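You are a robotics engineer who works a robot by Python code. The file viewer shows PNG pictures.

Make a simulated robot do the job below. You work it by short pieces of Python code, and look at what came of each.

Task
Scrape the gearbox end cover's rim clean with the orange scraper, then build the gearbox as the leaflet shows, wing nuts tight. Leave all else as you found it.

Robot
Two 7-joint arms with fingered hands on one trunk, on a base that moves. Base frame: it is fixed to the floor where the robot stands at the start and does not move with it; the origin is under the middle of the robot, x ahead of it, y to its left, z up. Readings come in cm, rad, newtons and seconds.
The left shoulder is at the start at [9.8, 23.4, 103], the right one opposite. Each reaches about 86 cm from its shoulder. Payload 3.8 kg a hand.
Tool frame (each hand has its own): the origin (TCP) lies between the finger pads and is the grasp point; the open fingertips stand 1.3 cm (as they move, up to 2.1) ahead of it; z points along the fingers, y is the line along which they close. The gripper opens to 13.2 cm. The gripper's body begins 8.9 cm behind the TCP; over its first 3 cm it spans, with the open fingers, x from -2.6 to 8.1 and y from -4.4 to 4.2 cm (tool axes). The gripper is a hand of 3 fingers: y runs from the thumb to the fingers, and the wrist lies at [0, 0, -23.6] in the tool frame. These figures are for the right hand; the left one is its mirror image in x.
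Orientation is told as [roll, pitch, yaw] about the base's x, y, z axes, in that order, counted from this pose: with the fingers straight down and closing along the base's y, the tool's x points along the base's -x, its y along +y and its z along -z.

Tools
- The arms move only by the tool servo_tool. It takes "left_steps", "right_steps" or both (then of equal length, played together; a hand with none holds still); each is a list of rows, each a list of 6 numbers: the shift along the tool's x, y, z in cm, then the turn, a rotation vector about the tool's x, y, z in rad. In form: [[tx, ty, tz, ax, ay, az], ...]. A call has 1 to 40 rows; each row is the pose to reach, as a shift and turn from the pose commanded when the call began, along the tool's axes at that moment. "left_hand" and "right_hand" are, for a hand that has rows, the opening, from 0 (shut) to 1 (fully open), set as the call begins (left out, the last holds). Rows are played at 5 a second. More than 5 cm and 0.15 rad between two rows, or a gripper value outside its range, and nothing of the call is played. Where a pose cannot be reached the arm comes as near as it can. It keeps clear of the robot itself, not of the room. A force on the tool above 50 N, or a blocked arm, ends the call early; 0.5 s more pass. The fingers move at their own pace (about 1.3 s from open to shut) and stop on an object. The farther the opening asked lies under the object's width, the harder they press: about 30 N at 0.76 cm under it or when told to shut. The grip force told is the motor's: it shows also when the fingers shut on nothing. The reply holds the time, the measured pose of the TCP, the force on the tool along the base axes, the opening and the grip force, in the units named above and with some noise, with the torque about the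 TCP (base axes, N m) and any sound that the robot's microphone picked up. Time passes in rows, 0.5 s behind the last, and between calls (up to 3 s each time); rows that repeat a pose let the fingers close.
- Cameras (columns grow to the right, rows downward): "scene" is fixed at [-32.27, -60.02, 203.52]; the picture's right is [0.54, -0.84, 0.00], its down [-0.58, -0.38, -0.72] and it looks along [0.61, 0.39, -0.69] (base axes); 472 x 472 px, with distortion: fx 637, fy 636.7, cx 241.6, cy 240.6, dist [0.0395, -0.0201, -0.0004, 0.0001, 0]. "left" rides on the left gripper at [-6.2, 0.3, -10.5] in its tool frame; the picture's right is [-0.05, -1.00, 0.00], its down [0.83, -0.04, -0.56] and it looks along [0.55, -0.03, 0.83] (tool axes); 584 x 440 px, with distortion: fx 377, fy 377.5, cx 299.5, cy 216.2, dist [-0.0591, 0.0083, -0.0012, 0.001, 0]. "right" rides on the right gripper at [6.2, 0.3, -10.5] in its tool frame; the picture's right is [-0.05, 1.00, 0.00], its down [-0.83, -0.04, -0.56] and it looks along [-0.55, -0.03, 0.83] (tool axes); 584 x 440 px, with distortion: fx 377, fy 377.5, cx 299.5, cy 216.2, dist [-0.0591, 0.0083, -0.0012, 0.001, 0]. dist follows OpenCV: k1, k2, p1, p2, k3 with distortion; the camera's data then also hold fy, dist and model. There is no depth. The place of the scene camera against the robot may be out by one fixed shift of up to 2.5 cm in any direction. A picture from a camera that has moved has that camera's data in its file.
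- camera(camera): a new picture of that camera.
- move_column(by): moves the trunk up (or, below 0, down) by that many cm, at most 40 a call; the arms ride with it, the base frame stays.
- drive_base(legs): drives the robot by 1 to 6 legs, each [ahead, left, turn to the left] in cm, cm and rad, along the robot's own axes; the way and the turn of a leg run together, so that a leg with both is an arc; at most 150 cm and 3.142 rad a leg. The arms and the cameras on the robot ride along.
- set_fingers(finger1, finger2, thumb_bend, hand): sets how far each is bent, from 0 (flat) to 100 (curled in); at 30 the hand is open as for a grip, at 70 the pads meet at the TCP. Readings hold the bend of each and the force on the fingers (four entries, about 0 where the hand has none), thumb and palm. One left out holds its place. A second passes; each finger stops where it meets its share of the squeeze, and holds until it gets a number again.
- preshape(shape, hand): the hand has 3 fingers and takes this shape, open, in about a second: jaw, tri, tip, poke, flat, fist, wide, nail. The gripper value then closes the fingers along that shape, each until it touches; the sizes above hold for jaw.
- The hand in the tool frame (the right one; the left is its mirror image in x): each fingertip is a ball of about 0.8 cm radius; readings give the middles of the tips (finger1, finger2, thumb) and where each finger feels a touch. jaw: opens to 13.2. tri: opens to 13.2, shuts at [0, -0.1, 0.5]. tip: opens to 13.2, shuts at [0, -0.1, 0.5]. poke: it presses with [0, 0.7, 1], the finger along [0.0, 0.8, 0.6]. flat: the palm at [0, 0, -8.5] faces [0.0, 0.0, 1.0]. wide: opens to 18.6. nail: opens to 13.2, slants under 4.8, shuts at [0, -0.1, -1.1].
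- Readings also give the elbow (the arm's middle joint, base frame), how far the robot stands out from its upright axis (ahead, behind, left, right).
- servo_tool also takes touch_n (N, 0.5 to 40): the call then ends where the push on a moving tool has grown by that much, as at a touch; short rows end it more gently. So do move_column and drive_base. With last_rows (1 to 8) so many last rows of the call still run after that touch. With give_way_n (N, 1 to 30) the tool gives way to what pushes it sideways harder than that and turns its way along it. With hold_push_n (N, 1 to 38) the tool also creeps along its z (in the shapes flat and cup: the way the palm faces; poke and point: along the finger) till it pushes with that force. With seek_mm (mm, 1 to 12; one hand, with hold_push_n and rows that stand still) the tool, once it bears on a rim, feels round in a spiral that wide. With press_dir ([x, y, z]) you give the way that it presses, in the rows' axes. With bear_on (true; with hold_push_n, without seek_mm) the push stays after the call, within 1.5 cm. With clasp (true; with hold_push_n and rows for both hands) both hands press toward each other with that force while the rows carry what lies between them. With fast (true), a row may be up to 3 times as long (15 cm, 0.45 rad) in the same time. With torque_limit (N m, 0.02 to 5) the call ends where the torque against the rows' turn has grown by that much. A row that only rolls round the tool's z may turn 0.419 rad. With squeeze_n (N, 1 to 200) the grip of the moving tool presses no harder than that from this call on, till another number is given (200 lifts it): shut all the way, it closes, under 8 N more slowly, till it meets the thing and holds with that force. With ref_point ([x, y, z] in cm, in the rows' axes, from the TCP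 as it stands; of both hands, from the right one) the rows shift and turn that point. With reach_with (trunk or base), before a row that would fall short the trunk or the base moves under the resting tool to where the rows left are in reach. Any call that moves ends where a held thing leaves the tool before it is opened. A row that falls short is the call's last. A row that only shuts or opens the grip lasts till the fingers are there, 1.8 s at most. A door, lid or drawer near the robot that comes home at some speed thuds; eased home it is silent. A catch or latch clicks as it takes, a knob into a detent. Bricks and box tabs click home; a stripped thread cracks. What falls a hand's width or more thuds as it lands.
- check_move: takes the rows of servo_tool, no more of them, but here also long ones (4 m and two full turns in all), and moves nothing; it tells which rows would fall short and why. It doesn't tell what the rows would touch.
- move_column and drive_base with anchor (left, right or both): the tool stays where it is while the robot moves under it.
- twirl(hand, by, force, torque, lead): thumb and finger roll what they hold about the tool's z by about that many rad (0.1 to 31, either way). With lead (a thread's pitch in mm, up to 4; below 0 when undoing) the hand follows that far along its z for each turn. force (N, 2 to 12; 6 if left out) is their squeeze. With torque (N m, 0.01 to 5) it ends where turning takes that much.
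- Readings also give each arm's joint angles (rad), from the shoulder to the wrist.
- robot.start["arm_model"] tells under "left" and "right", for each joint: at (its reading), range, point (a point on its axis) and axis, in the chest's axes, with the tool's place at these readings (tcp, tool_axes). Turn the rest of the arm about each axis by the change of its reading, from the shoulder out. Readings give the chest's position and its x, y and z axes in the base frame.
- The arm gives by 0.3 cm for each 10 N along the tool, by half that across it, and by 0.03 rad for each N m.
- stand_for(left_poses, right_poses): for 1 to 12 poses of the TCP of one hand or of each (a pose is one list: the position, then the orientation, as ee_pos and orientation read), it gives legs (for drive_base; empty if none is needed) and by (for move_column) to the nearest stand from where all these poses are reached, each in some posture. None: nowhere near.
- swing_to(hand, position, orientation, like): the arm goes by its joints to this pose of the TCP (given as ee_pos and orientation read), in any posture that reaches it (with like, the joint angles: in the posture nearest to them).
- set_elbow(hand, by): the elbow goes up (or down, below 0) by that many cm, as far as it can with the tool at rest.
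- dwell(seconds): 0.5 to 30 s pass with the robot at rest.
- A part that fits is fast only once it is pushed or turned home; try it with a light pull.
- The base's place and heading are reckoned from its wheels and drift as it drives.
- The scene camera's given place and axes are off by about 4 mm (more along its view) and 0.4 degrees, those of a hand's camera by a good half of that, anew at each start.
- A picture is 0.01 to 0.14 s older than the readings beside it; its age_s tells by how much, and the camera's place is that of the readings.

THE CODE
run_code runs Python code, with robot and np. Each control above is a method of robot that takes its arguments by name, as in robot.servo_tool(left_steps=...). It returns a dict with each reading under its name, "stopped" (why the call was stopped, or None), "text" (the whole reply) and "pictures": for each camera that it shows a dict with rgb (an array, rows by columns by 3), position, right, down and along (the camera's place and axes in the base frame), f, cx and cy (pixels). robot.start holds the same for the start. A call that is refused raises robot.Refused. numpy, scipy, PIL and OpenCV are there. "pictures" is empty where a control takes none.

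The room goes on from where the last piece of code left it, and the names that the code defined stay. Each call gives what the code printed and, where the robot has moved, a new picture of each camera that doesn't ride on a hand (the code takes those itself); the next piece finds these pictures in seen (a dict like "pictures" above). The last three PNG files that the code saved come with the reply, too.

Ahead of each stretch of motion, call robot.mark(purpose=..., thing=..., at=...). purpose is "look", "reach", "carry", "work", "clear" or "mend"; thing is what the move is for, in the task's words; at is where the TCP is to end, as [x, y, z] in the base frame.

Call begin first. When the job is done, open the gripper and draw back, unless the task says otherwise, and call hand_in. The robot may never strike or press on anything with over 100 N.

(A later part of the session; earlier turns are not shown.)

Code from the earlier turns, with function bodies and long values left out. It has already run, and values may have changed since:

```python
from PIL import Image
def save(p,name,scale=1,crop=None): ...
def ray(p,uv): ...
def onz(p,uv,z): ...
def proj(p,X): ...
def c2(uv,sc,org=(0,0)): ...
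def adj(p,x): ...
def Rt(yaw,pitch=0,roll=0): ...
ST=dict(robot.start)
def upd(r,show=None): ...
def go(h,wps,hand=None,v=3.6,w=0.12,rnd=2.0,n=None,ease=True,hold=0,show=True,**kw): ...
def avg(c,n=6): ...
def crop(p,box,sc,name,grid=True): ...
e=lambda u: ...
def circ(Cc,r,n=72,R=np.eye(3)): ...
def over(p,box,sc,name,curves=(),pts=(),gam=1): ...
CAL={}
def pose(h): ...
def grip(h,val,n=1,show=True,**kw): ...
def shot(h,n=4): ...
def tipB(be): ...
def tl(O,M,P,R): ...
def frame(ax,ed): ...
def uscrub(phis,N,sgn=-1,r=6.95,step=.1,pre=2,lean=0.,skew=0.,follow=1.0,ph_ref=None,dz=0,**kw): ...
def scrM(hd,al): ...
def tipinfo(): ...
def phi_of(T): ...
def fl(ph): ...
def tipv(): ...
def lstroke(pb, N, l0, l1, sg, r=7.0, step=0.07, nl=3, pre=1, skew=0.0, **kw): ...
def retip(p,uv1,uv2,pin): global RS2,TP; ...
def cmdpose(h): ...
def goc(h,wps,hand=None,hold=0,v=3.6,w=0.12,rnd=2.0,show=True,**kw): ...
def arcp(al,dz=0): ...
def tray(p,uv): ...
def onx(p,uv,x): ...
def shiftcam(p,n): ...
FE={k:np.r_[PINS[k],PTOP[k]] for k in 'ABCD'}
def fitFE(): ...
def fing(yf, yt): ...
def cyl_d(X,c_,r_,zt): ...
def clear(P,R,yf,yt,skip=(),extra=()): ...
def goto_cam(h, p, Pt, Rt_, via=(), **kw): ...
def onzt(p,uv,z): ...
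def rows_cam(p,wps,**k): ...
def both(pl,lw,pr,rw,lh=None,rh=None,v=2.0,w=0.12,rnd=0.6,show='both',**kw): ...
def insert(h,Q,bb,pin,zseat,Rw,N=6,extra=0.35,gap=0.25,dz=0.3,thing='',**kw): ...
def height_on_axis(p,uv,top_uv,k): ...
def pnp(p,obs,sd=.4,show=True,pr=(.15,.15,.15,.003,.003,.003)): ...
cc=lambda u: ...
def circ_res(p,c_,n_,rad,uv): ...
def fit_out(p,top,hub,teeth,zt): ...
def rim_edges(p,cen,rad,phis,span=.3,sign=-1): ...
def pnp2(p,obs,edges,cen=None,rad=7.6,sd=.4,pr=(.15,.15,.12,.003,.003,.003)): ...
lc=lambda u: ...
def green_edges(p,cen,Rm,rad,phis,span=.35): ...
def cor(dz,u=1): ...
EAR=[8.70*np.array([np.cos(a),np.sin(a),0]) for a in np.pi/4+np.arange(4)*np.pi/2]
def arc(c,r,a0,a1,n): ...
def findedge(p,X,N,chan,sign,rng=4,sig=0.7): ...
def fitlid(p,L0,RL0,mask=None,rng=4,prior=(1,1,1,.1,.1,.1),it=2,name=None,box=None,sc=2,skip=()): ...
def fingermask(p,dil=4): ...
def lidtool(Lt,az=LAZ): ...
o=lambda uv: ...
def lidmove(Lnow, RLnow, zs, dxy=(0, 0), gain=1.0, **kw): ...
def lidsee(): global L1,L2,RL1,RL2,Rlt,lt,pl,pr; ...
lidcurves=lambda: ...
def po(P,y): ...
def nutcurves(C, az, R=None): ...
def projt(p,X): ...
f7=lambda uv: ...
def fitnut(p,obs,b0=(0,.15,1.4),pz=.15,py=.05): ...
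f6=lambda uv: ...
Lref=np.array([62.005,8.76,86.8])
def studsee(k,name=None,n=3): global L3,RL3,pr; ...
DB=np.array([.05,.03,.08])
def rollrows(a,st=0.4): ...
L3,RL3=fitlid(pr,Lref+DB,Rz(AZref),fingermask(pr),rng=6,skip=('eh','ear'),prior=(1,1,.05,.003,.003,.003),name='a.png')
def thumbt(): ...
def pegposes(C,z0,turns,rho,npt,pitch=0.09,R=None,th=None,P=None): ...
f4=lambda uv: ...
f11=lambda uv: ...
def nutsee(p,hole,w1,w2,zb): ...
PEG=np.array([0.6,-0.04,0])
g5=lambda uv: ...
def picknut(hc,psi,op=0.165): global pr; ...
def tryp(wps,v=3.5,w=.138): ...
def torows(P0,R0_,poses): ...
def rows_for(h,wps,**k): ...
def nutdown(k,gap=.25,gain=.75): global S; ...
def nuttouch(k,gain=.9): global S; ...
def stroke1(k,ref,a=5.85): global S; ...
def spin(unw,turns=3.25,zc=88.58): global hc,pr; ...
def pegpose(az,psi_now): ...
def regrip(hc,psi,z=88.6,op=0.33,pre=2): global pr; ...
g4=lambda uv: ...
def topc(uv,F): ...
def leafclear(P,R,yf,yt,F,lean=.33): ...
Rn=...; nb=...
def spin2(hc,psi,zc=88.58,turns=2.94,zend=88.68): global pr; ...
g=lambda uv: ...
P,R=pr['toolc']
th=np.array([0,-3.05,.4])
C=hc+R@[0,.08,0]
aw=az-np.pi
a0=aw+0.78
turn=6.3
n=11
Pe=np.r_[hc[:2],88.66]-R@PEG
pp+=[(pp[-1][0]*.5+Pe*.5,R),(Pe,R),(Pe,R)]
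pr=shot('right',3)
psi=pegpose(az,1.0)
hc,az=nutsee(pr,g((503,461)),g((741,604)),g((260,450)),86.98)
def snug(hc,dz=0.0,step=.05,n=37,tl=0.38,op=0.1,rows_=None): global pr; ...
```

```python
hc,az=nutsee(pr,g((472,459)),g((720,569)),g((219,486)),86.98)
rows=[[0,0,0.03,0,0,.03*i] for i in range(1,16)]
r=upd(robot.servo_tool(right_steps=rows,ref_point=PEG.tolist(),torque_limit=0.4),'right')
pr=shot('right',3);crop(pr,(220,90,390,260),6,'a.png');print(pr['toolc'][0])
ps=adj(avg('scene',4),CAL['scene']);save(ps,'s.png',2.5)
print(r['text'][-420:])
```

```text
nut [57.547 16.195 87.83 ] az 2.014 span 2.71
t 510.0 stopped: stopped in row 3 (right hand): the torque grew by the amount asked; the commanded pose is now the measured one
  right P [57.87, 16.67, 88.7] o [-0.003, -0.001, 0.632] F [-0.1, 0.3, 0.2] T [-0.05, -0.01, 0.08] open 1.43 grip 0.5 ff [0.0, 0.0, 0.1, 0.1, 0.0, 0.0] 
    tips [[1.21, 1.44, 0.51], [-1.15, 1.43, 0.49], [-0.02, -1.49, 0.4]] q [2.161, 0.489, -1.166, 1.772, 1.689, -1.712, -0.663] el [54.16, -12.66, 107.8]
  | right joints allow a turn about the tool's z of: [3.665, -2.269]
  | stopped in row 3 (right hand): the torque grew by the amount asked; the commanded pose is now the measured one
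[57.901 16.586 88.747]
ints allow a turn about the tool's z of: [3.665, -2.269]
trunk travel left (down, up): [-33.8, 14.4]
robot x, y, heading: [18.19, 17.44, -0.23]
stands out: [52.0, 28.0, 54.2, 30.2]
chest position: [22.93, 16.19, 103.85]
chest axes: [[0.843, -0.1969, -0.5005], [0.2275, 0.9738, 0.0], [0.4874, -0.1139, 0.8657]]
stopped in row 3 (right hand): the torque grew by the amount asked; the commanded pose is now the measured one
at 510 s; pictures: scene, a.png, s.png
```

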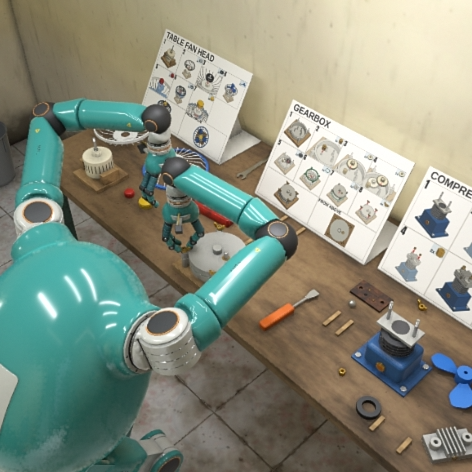

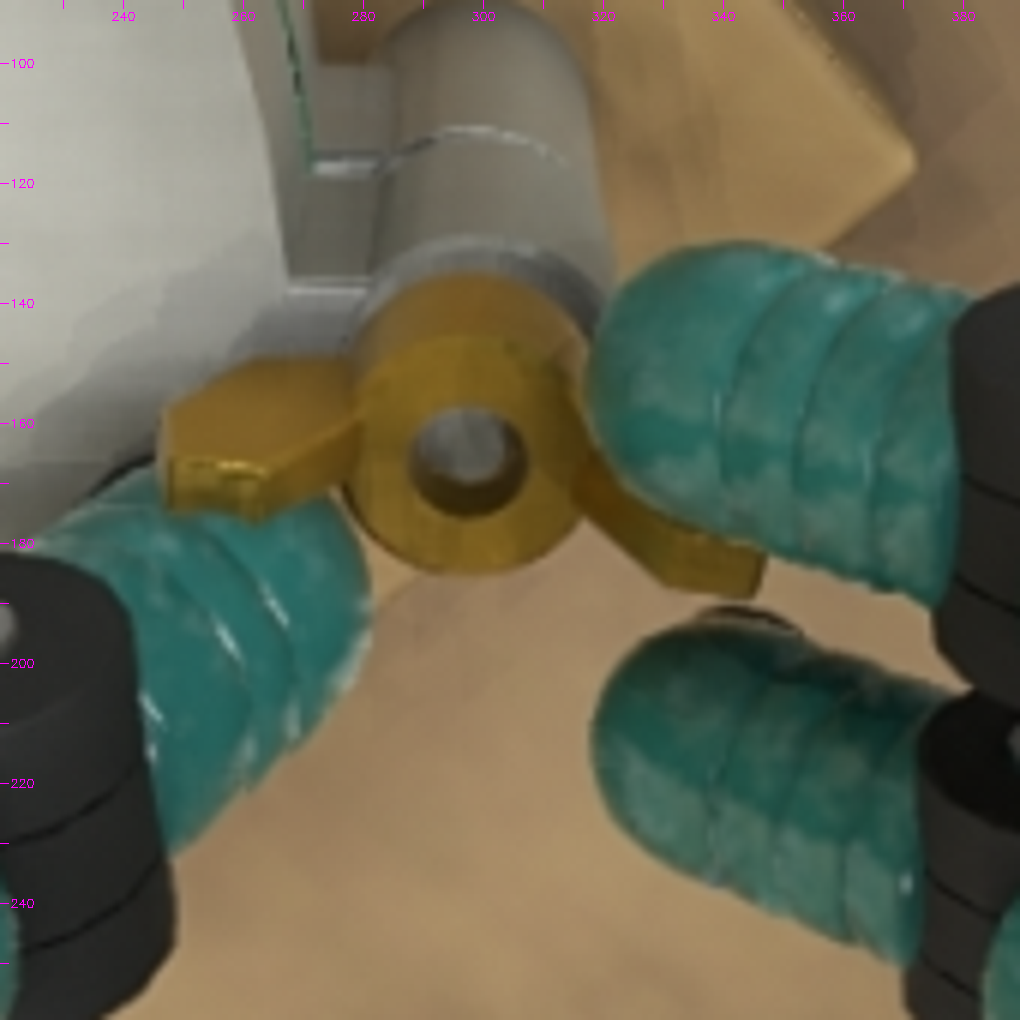

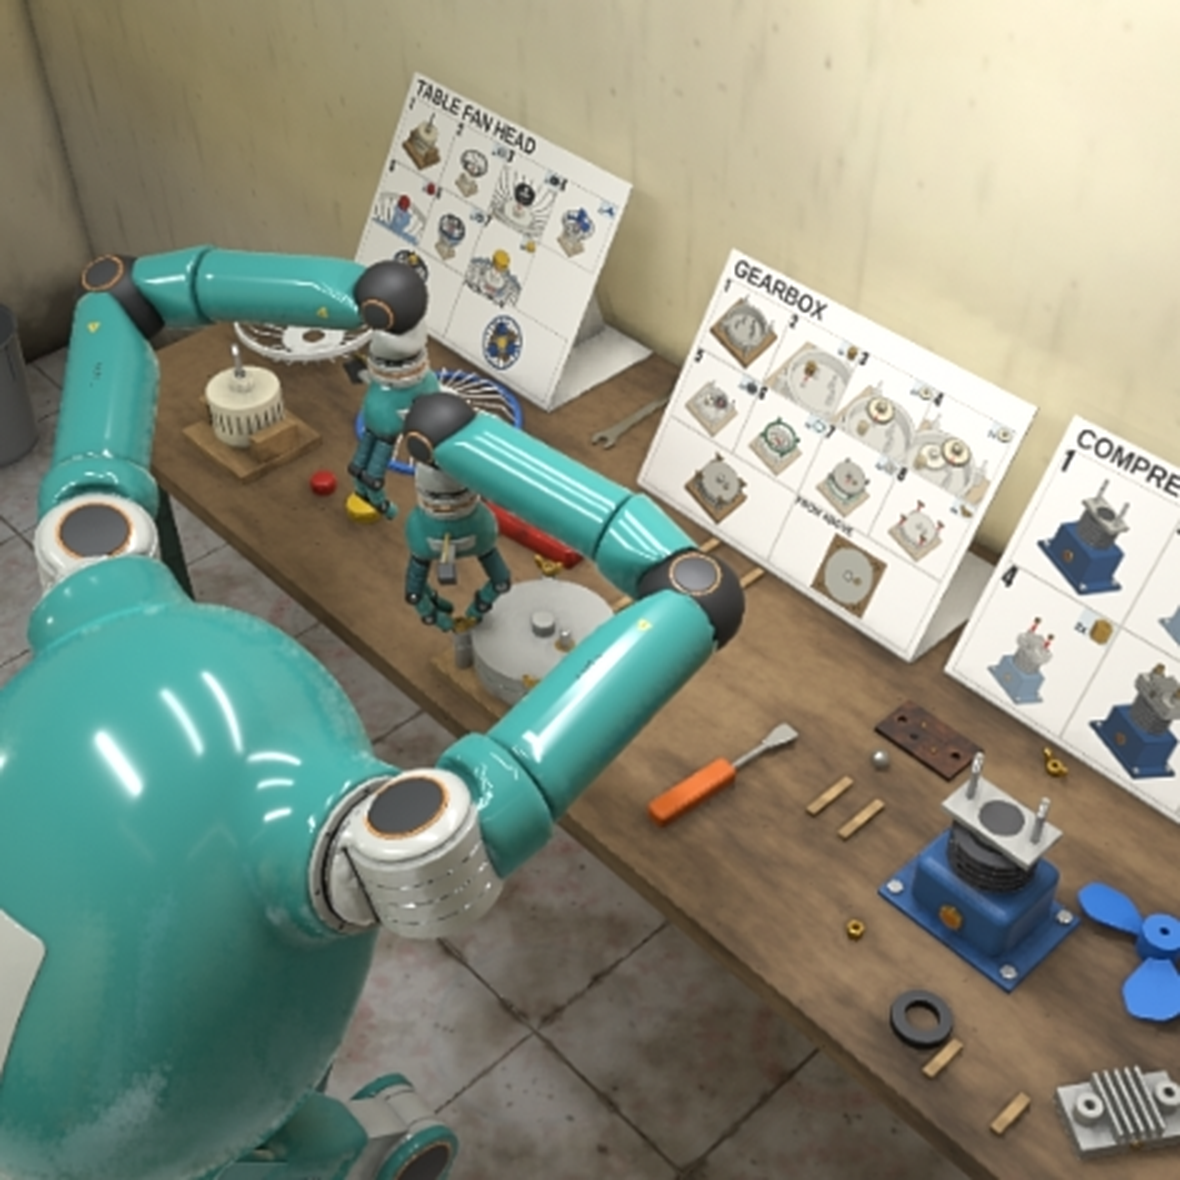

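```python
P,R=pose('right');Rp=Rt(0.9)
wps=[(P+[0,0,2.2],R),(P+[.5,-1,6],R),(np.array([66,-12,97]),Rt(.75)),(np.array([68.5,-38.5,96]),Rp)]
tryp(wps,v=4)
robot.mark(purpose='reach',thing='wing nut',at=[78.2,-41.8,81.4])
go('right',wps,v=4,w=.13,rnd=1.3,hand=0.155)
pr=shot('right',3);save(pr,'r.png',2);print(ST['right_elbow'])
```

```text
18 every row is in reach
t 513.9 stopped: None
  right P [68.26, -38.57, 95.83] o [0.002, 0.003, 0.893] F [-0.5, -0.2, -0.7] T [0.02, 0.07, 0.02] open 2.08 grip 0.0 ff [0.0, 0.0, 0.1, 0.1, 0.1, 0.1] 
    tips [[1.17, 1.79, 0.48], [-1.17, 1.78, 0.47], [-0.01, -1.93, 0.43]] q [2.072, 1.307, -1.187, 0.984, 1.621, -1.854, -2.524] el [40.06, -33.84, 111.25]
  | right joints allow a turn about the tool's z of: [5.411, -0.349]
[40.06, -33.84, 111.25]
at 514 s; pictures: scene, r.png
```

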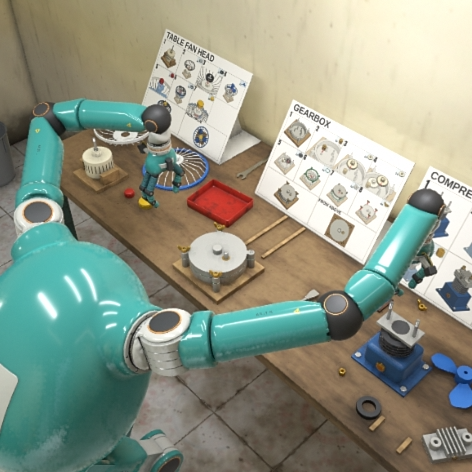

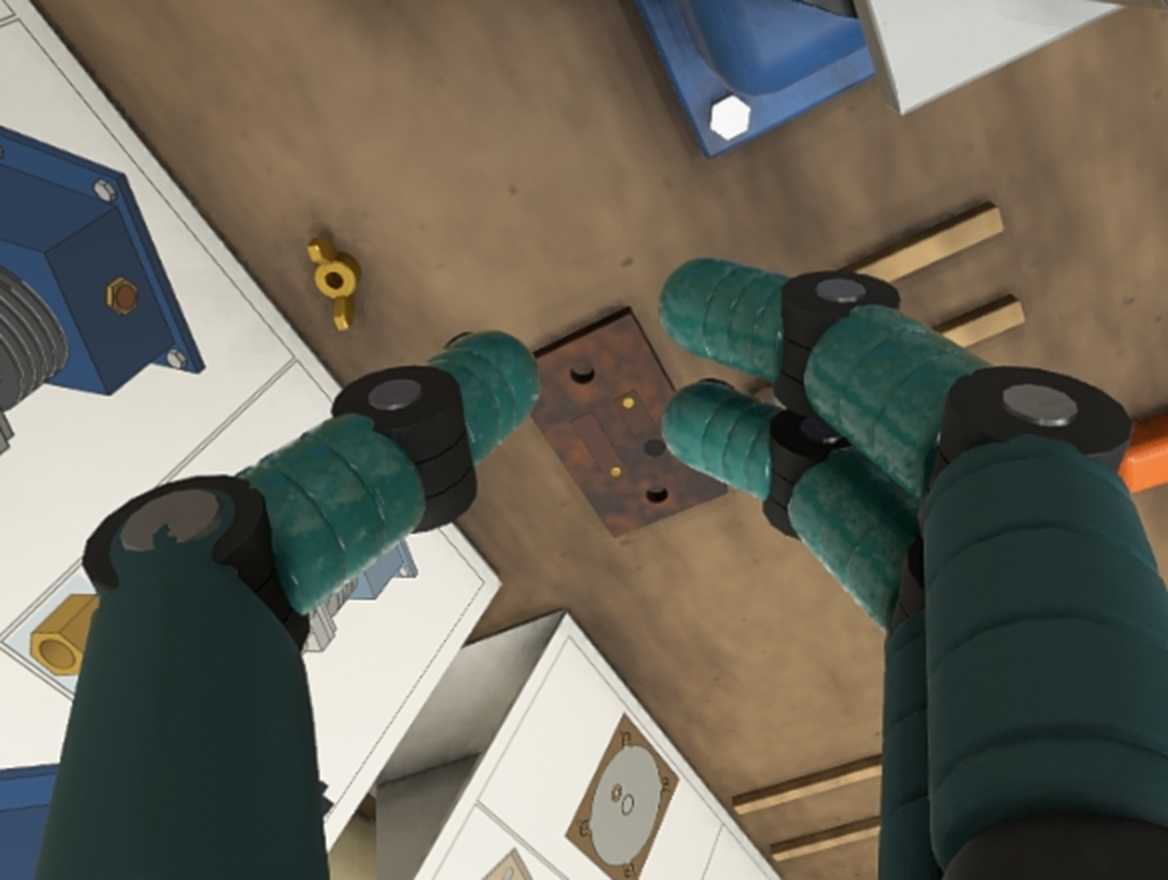

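```python
ps=adj(avg('scene',8),CAL['scene']);crop(ps,(365,285,435,355),14,'a.png')
o1,d1=ray(pr,e((900,113)));print(o1,d1)
for z in (91,92,93,94,95,96): print(z,onz(pr,e((900,113)),z).round(1),onz(ps,g5((435,407)),z).round(1),onz(ps,g5((604,533)),z).round(1),onz(ps,g5((673,467)),z).round(1),(onz(ps,g5((435,407)),z)+onz(ps,g5((673,467)),z)-onz(ps,g5((604,533)),z)).round(1))
```

```text
[ 64.087 -43.172 106.524] [-0.15   0.358 -0.922]
91 [ 61.6 -37.1  91. ] [ 59.2 -36.5  91. ] [ 56.7 -45.4  91. ] [ 61.7 -46.7  91. ] [ 64.3 -37.7  91. ]
92 [ 61.7 -37.5  92. ] [ 58.4 -36.7  92. ] [ 55.9 -45.6  92. ] [ 60.9 -46.8  92. ] [ 63.4 -37.9  92. ]
93 [ 61.9 -37.9  93. ] [ 57.6 -36.9  93. ] [ 55.1 -45.7  93. ] [ 60.  -46.9  93. ] [ 62.5 -38.1  93. ]
94 [ 62.1 -38.3  94. ] [ 56.8 -37.1  94. ] [ 54.3 -45.8  94. ] [ 59.2 -47.   94. ] [ 61.7 -38.3  94. ]
95 [ 62.2 -38.7  95. ] [ 55.9 -37.3  95. ] [ 53.5 -46.   95. ] [ 58.3 -47.1  95. ] [ 60.8 -38.5  95. ]
96 [ 62.4 -39.1  96. ] [ 55.1 -37.5  96. ] [ 52.7 -46.1  96. ] [ 57.5 -47.3  96. ] [ 59.9 -38.7  96. ]
at 514 s; pictures: a.png
```

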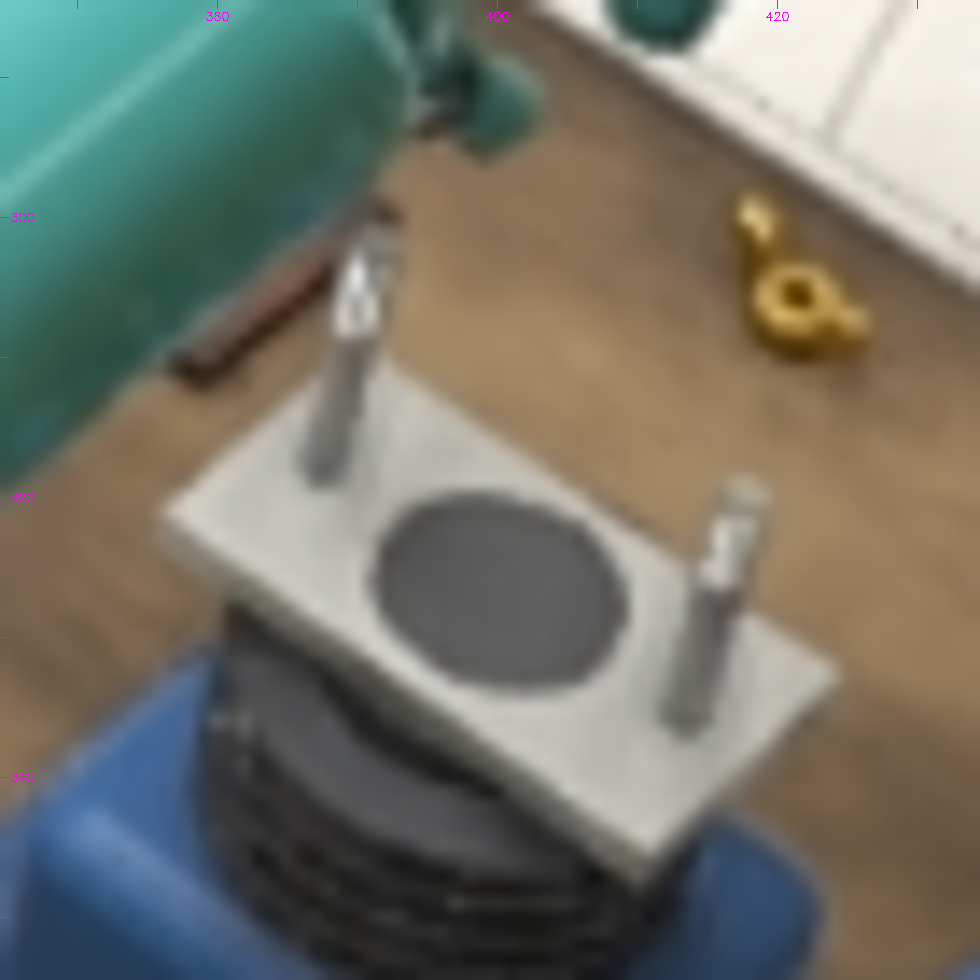

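```python
g14=lambda uv:c2(uv,14,(365,285));CST=[]
for b,t in(((322,470),(372,240)),((686,720),(747,492))):
    X=onz(ps,g14(b),93.6);zs=np.arange(94,103,.05);z=zs[np.argmin([np.linalg.norm(proj(ps,np.r_[X[:2],z_]).ravel()-g14(t)) for z_ in zs])];CST.append(np.r_[X[:2],z]);print(CST[-1])
robot.mark(purpose='reach',thing='wing nut',at=[78.2,-41.8,81.4])
r=upd(robot.drive_base(legs=[[8,0,0]]),'right');print(r['text'][-450:])
pr=shot('right',3);save(pr,'r.png',2)
def foreclear(E,Wr):
    E=np.array(E);v=Wr-E;out=[]
    for X in CST:
        t=np.clip((X-E)@v/(v@v),0,1);out.append(round(float(np.linalg.norm(E+t*v-X)),1))
    return out
P,R=pose('right');print(foreclear(ST['right_elbow'],P-23.6*R[:,2]))
```

```text
[ 59.136 -38.707  99.1  ]
[ 57.532 -45.339  99.05 ]
t 515.5 stopped: None
  right P [75.64, -40.37, 96.01] o [-0.001, 0.005, 0.887] F [-0.3, -0.4, 0.1] T [0.0, -0.01, -0.01] open 2.08 grip 0.2 ff [0.0, 0.0, 0.0, 0.1, 0.1, 0.0] 
    tips [[1.17, 1.79, 0.48], [-1.17, 1.78, 0.47], [-0.01, -1.93, 0.43]] q [2.072, 1.307, -1.187, 0.986, 1.62, -1.852, -2.52] el [47.44, -35.85, 111.36]
1, 0.0]
right_fingertips: [[1.17, 1.79, 0.48], [-1.17, 1.78, 0.47], [-0.01, -1.93, 0.43]]
right_joint angles: [2.072, 1.307, -1.187, 0.986, 1.62, -1.852, -2.52]
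right_elbow: [47.44, -35.85, 111.36]
trunk travel left (down, up): [-33.8, 14.4]
robot x, y, heading: [25.7, 15.73, -0.232]
stands out: [67.5, 28.0, 54.2, 51.2]
chest position: [30.53, 14.54, 103.64]
chest axes: [[0.8428, -0.1983, -0.5004], [0.2291, 0.9734, 0.0], [0.487, -0.1146, 0.8658]]
[15.1, 16.9]
at 515 s; pictures: scene, r.png
```

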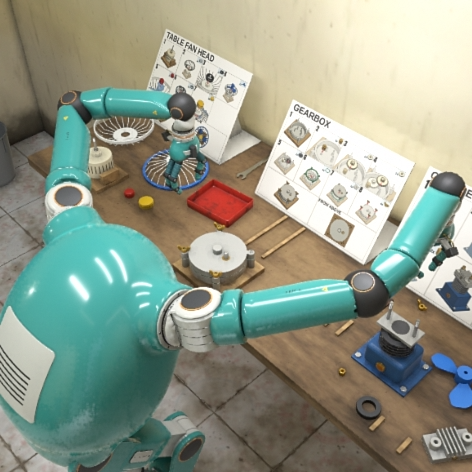

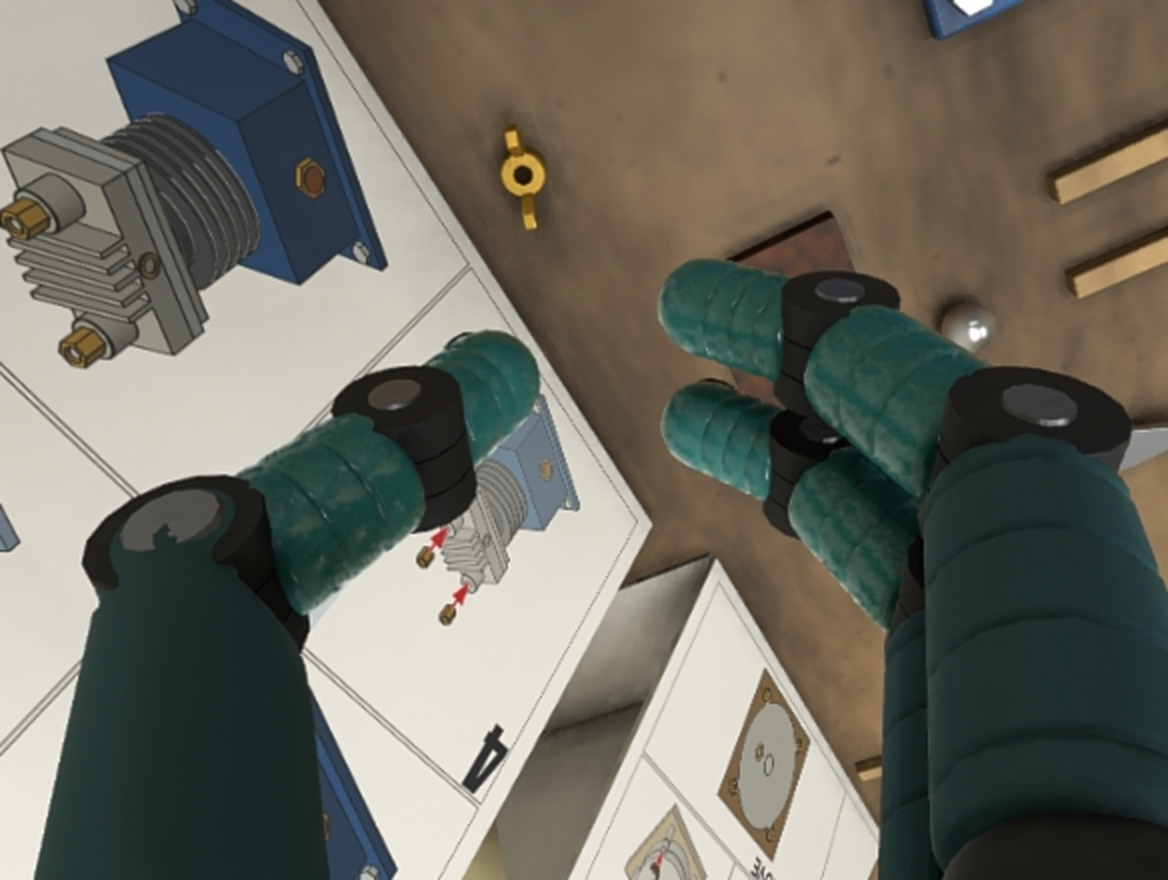

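```python
hc,az=nutsee(pr,e((523,175)),e((531,219)),e((512,138)),80.05)
LF=[onz(pr,e(uv),80.05) for uv in((345,0),(652,522))];print(LF)
r=upd(robot.set_elbow(hand='right',by=7),'right')
Rp=Rt(1.03);Pp=np.r_[hc[:2],81.45]-Rp@np.array([0,.2,0])
tryp([(Pp+[-.4,.1,5],Rp),(Pp,Rp)])
go('right',[(Pp+[-.6,.2,8],Rt(1.0)),(Pp+[-.3,.1,4.5],Rp)],v=2.5,rnd=1,hold=1)
P,R=pose('right');print(foreclear(ST['right_elbow'],P-23.6*R[:,2]))
pr=shot('right',3);save(pr,'r.png',2)
```

```text
nut [ 77.981 -41.757  80.9  ] az 1.019 span 2.657
[array([ 78.473, -49.236,  80.05 ]), array([ 84.862, -26.705,  80.05 ])]
t 517.1 stopped: None
  right P [75.68, -40.4, 96.0] o [-0.001, 0.005, 0.887] F [-0.3, 0.6, 0.4] T [0.01, -0.02, 0.0] open 2.08 grip 0.0 ff [0.0, 0.0, 0.0, 0.0, 0.0, 0.1] 
    tips [[1.17, 1.79, 0.48], [-1.17, 1.78, 0.47], [-0.01, -1.93, 0.43]] q [2.531, 1.288, -2.096, 0.983, 2.105, -1.573, -2.606] el [46.66, -33.71, 118.48]
7 every row is in reach
t 518.9 stopped: None
  right P [78.0, -41.7, 85.98] o [0.005, -0.001, 1.03] F [0.4, 0.3, -0.2] T [0.02, 0.0, 0.01] open 2.08 grip 0.0 ff [0.1, 0.1, 0.0, 0.0, 0.1, 0.0] 
    tips [[1.17, 1.79, 0.48], [-1.17, 1.78, 0.47], [-0.01, -1.93, 0.43]] q [2.3, 1.22, -2.065, 0.904, 2.142, -1.401, -2.801] el [49.58, -33.53, 113.02]
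  | right joints allow a turn about the tool's z of: [5.934, -0.175]
[12.8, 15.5]
at 519 s; pictures: scene, r.png
```

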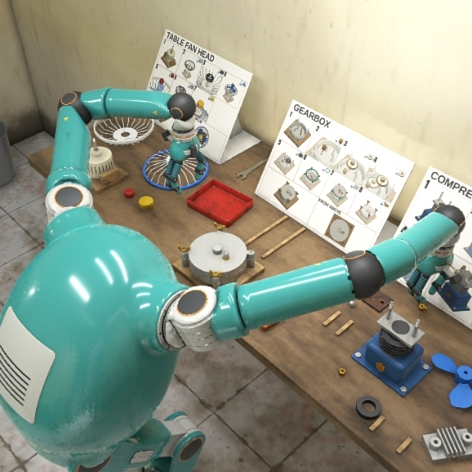

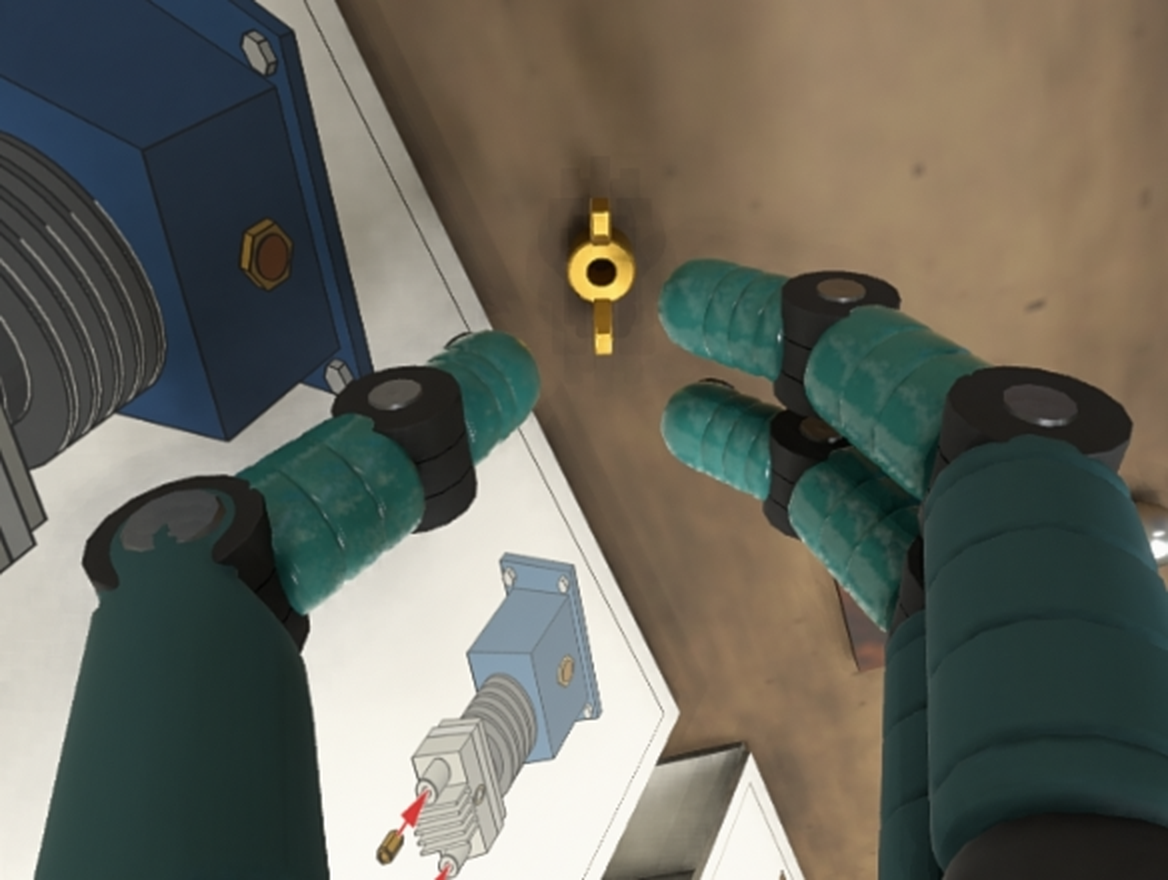

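```python
hc,az=nutsee(pr,e((601,271)),e((604,342)),e((600,222)),80.05)
for z in(80.05,80.5,81): print(z,[onz(pr,e(uv),z).round(2) for uv in((333,0),(470,290),(678,712),(748,752),(503,554),(574,565))])
print(pr['position'])
crop(pr,(300,320,400,420),10,'a.png')
ps=adj(avg('scene',8),CAL['scene']);crop(ps,(355,250,395,290),20,'b.png')
```

```text
nut [ 78.012 -41.764  80.9  ] az 1.012 span 2.678
80.05 [array([ 79.38, -49.01,  80.05]), array([ 80.99, -42.81,  80.05]), array([ 85.07, -26.37,  80.05]), array([ 84.15, -22.75,  80.05]), array([ 85.48, -35.82,  80.05]), array([ 84.  , -34.28,  80.05])]
80.5 [array([ 79.25, -48.95,  80.5 ]), array([ 80.82, -42.93,  80.5 ]), array([ 84.78, -26.93,  80.5 ]), array([ 83.89, -23.42,  80.5 ]), array([ 85.19, -36.12,  80.5 ]), array([ 83.75, -34.63,  80.5 ])]
81 [array([ 79.11, -48.89,  81.  ]), array([ 80.62, -43.05,  81.  ]), array([ 84.46, -27.56,  81.  ]), array([ 83.6 , -24.15,  81.  ]), array([ 84.86, -36.46,  81.  ]), array([ 83.46, -35.01,  81.  ])]
[ 74.636 -46.976  96.508]
at 519 s; pictures: a.png, b.png
```

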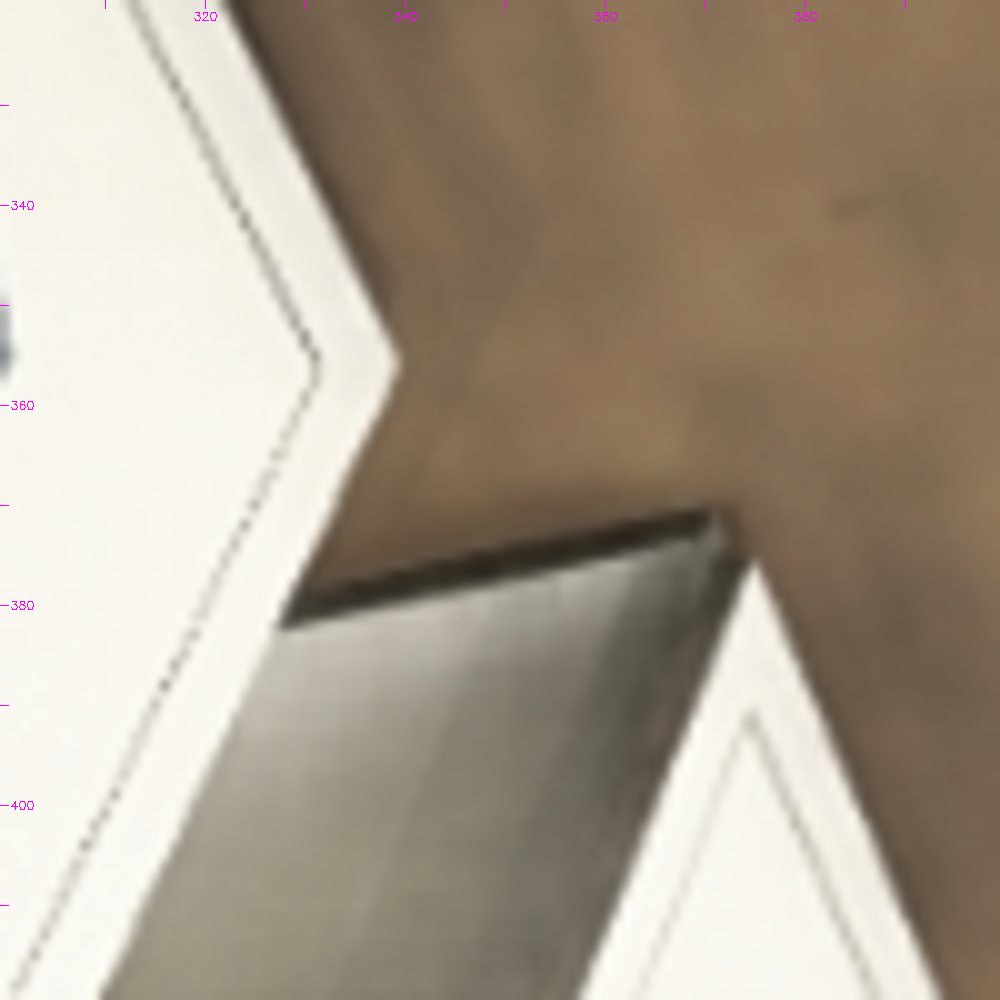

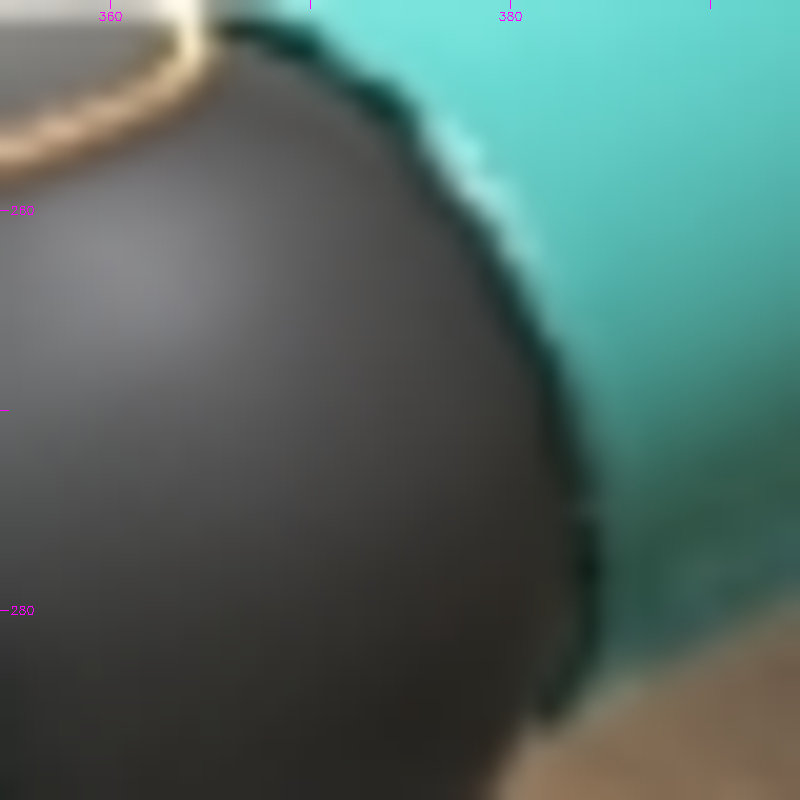

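```python
Rp=Rt(az);Pp=np.r_[hc[:2],81.45]-Rp@np.array([0,-.17,0])
goto_cam('right',pr,Pp+[0,0,1.6],Rp,v=1.2,hold=1)
P,R=pose('right');print(foreclear(ST['right_elbow'],P-23.6*R[:,2]))
pr=shot('right',4);print(pr['toolc'][0],Pp)
over(pr,(230,100,370,240),7,'a.png',curves=nutcurves(np.r_[hc[:2],80.05],az))
```

```text
t 520.5 stopped: None
  right P [77.92, -41.68, 82.94] o [-0.004, 0.0, 1.013] F [0.2, 0.0, 1.0] T [-0.01, 0.0, -0.01] open 2.08 grip 0.0 ff [0.0, 0.1, 0.0, 0.0, 0.0, 0.1] 
    tips [[1.17, 1.79, 0.48], [-1.17, 1.78, 0.47], [-0.01, -1.93, 0.43]] q [2.251, 1.236, -2.051, 0.96, 2.121, -1.328, -2.758] el [49.32, -34.08, 112.14]
  | right joints allow a turn about the tool's z of: [5.76, -0.175]
[11.0, 13.9]
[ 77.86  -41.739  82.928] [ 77.868 -41.674  81.45 ]
at 521 s; pictures: scene, a.png
```

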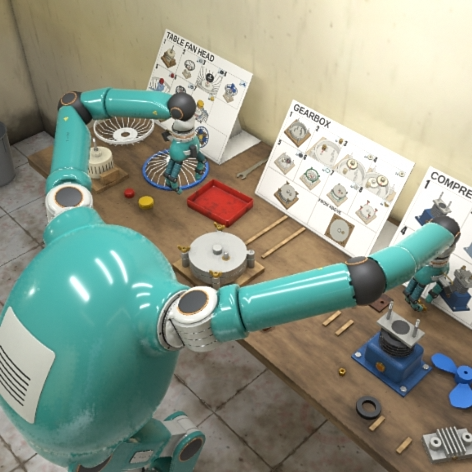

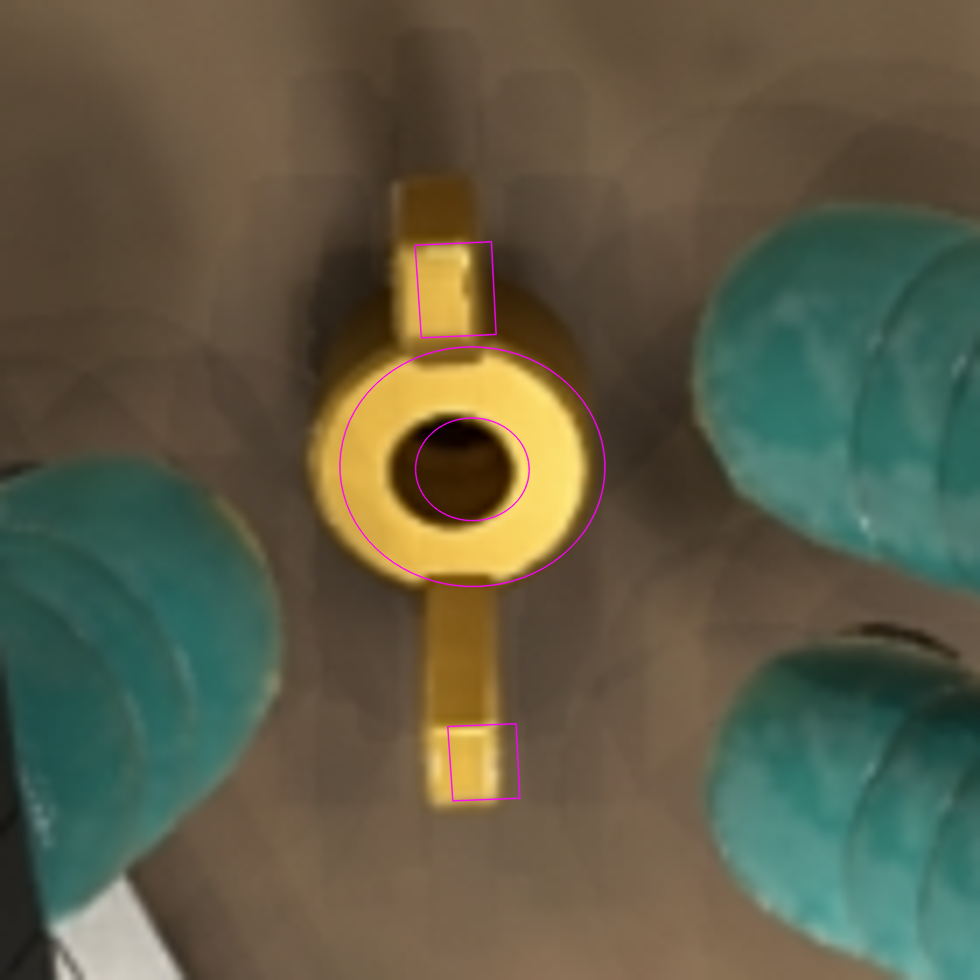

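```python
g=lambda uv:c2(uv,7,(230,100))
hc,az=nutsee(pr,g((452,471)),g((463,765)),g((436,291)),80.03)
P,R=pr['toolc'];print(R.T@(hc-P))
Pp=np.r_[hc[:2],81.28]-R@np.array([-.05,-.13,0])
goto_cam('right',pr,Pp,R,v=0.7,touch_n=2.5)
grip('right',0.0,n=4,squeeze_n=8)
pr=shot('right',4);P,R=pr['toolc'];print(P,Pp)
over(pr,(230,110,370,270),6,'a.png',curves=nutcurves(P+R@nb,0,R@Rn))
```

```text
nut [ 78.11  -41.809  80.88 ] az 1.005 span 2.686
[-0.071 -0.24   2.049]
t 522.2 stopped: stopped in row 5 (right hand): the force on the tool changed by as much as was asked; the commanded pose now lies on the row's line, as far along as the tool got
  right P [77.83, -41.67, 81.42] o [-0.004, 0.0, 1.013] F [-0.1, -0.6, 0.7] T [0.02, -0.02, 0.01] open 2.11 grip 0.1 ff [0.0, 0.6, 0.0, 0.0, 0.1, 0.0] 
    tips [[1.17, 1.79, 0.48], [-1.17, 1.78, 0.47], [-0.01, -1.93, 0.43]] q [2.218, 1.222, -2.065, 0.955, 2.136, -1.292, -2.765] el [49.62, -34.03, 111.8]
  | right joints allow a turn about the tool's z of: [5.76, -0.175]
  | stopped in row 5 (right hand): the force on the tool changed by as much as was asked; the commanded pose now lies on the row's line, as far along as the tool got
t 523.9 stopped: None
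  right P [77.83, -41.67, 81.4] o [-0.004, 0.0, 1.013] F [-0.4, 0.3, 0.3] T [0.0, -0.01, 0.01] open 0.77 grip 5.9 ff [2.4, 2.6, 0.1, 0.0, 4.8, 0.0] 
    tips [[1.23, 1.08, 0.45], [-1.19, 1.06, 0.48], [-0.1, -1.18, 0.42]] q [2.22, 1.222, -2.065, 0.955, 2.136, -1.292, -2.765] el [49.62, -34.03, 111.8]
  | right joints allow a turn about the tool's z of: [5.76, -0.175]
[ 77.829 -41.82   81.455] [ 77.973 -41.782  81.279]
at 524 s; pictures: scene, a.png
```

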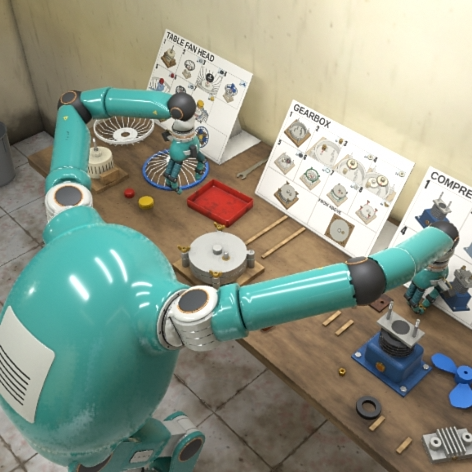

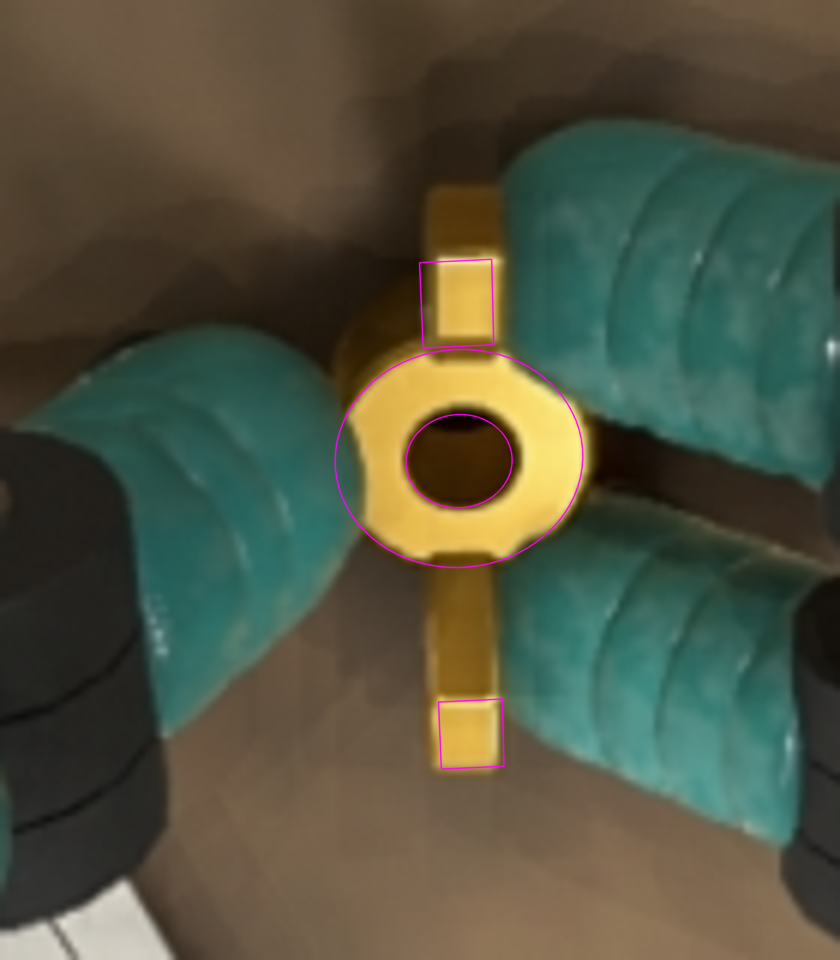

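```python
nb,Rn=fitnut(pr,{k:f6(v) for k,v in dict(hc=(463,459),uo=(469,258),ui=(469,344),li=(467,700),lo=(466,767),ul=(464,187)).items()},b0=(0,.15,1.43))
P,R=pose('right');Rs=Rt(2.5);Ps=np.r_[FE['sFR'][:2]+[-.1,0],87.65+1.3]-Rs@nb
wps=[(P+[-.5,.2,5],Rt(1.0)),(np.array([74.5,-33,93.5]),Rt(1.25)),(Ps+[.5,-3.5,2.6],Rt(2.35)),(Ps,Rs)]
tryp(wps)
robot.mark(purpose='carry',thing='wing nut',at=(Ps-[0,0,1.5]).tolist())
go('right',wps,v=3.3,w=.13,rnd=1.3,hold=2)
pr=shot('right',4);over(pr,(0,0,584,440),2,'b.png',curves=[circ(Lref+DB,7.6),circ(FE['sFR']+DB,.27)])
P,R=pr['toolc'];over(pr,(230,110,370,270),6,'a.png',curves=nutcurves(P+R@nb,0,R@Rn))
```

```text
nut bottom [-0.09   0.193  1.439] rot [0.014 0.001 0.044] res [ 0.   0.   0.1  0.1 -0.  -0.1 -0.1  0.1  0.  -0.1 -0.  -0.   0.   0. ]
18 every row is in reach
t 528.0 stopped: None
  right P [66.53, 1.36, 90.51] o [-0.003, -0.004, 2.497] F [-0.4, -0.6, -0.4] T [-0.02, 0.02, 0.02] open 0.78 grip 6.1 ff [2.3, 2.4, 0.0, 0.0, 4.5, 0.1] 
    tips [[1.23, 1.08, 0.45], [-1.19, 1.06, 0.48], [-0.1, -1.18, 0.42]] q [2.522, 0.958, -1.667, 1.97, 1.997, -1.337, -2.852] el [53.68, -25.22, 120.16]
  | right joints allow a turn about the tool's z of: [6.109, -0.175]
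at 528 s; pictures: scene, b.png, a.png
```

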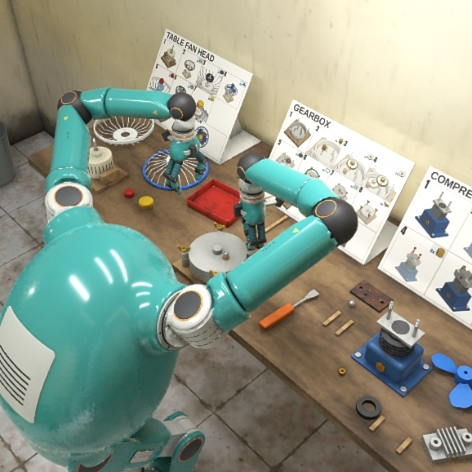

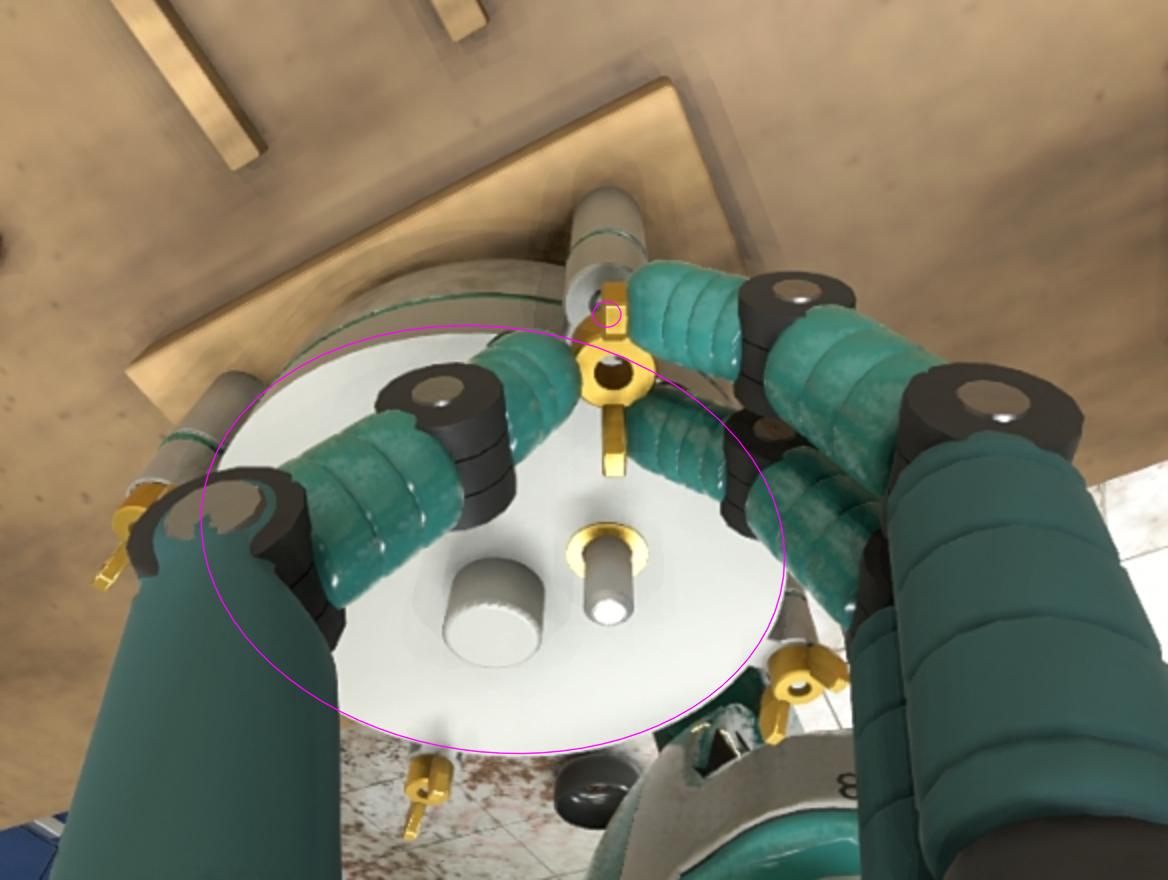

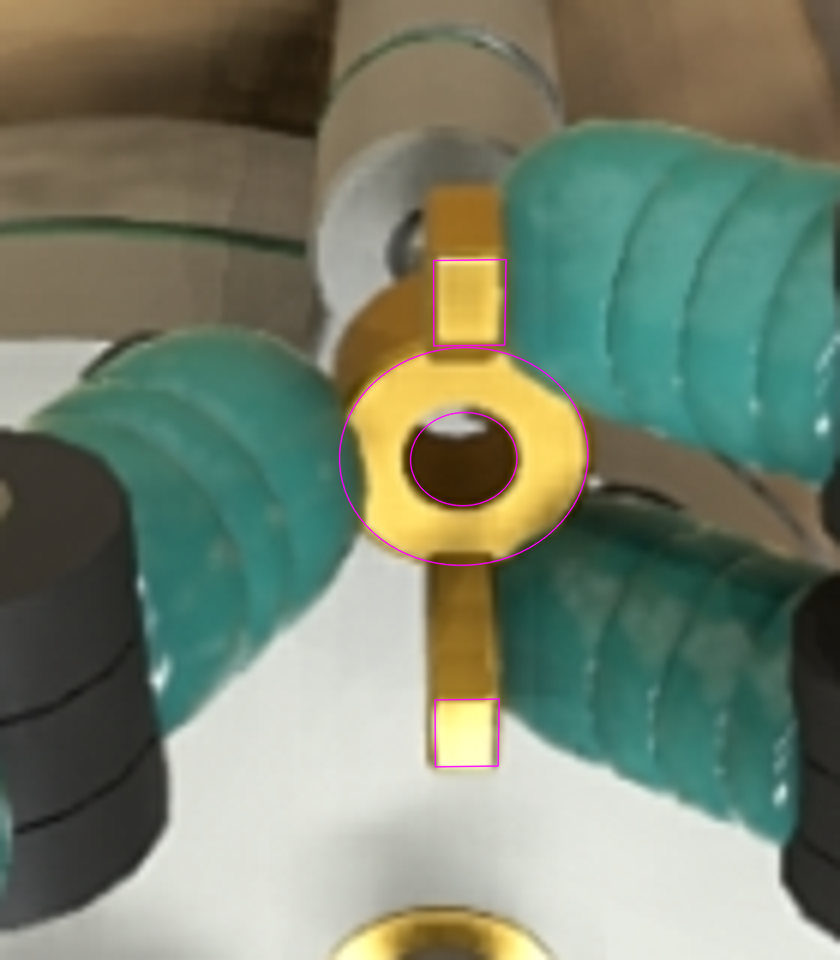

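```python
DB=np.array([-.08,.12,.12])
S=studsee('sFR','b.png',n=6);P,R=pr['toolc'];print('nut - stud',P+R@nb-S);DB=L3-Lref
over(pr,(230,110,370,270),6,'a.png',curves=nutcurves(P+R@nb,0,R@Rn)+[circ(S,.27),circ(L3+RL3@EAR[0],.85),circ(L3+RL3@EAR[0],.35)])
ims=[]
for box in((375,305,430,375),(190,360,245,430),(40,225,95,295)):
    crop(pr,box,8,'t.png',grid=False);ims.append(np.array(Image.open('t.png')))
Image.fromarray(np.concatenate(ims,1)).save('t.png')
```

```text
lid [61.871  8.831 86.906] tilt [-0.002  0.001  1.   ] az -1.8202 dr [0.    0.    0.    0.034] n 71 med 0.1
nut - stud [ 0.159 -0.102  1.452]
at 528 s; pictures: b.png, a.png, t.png
```

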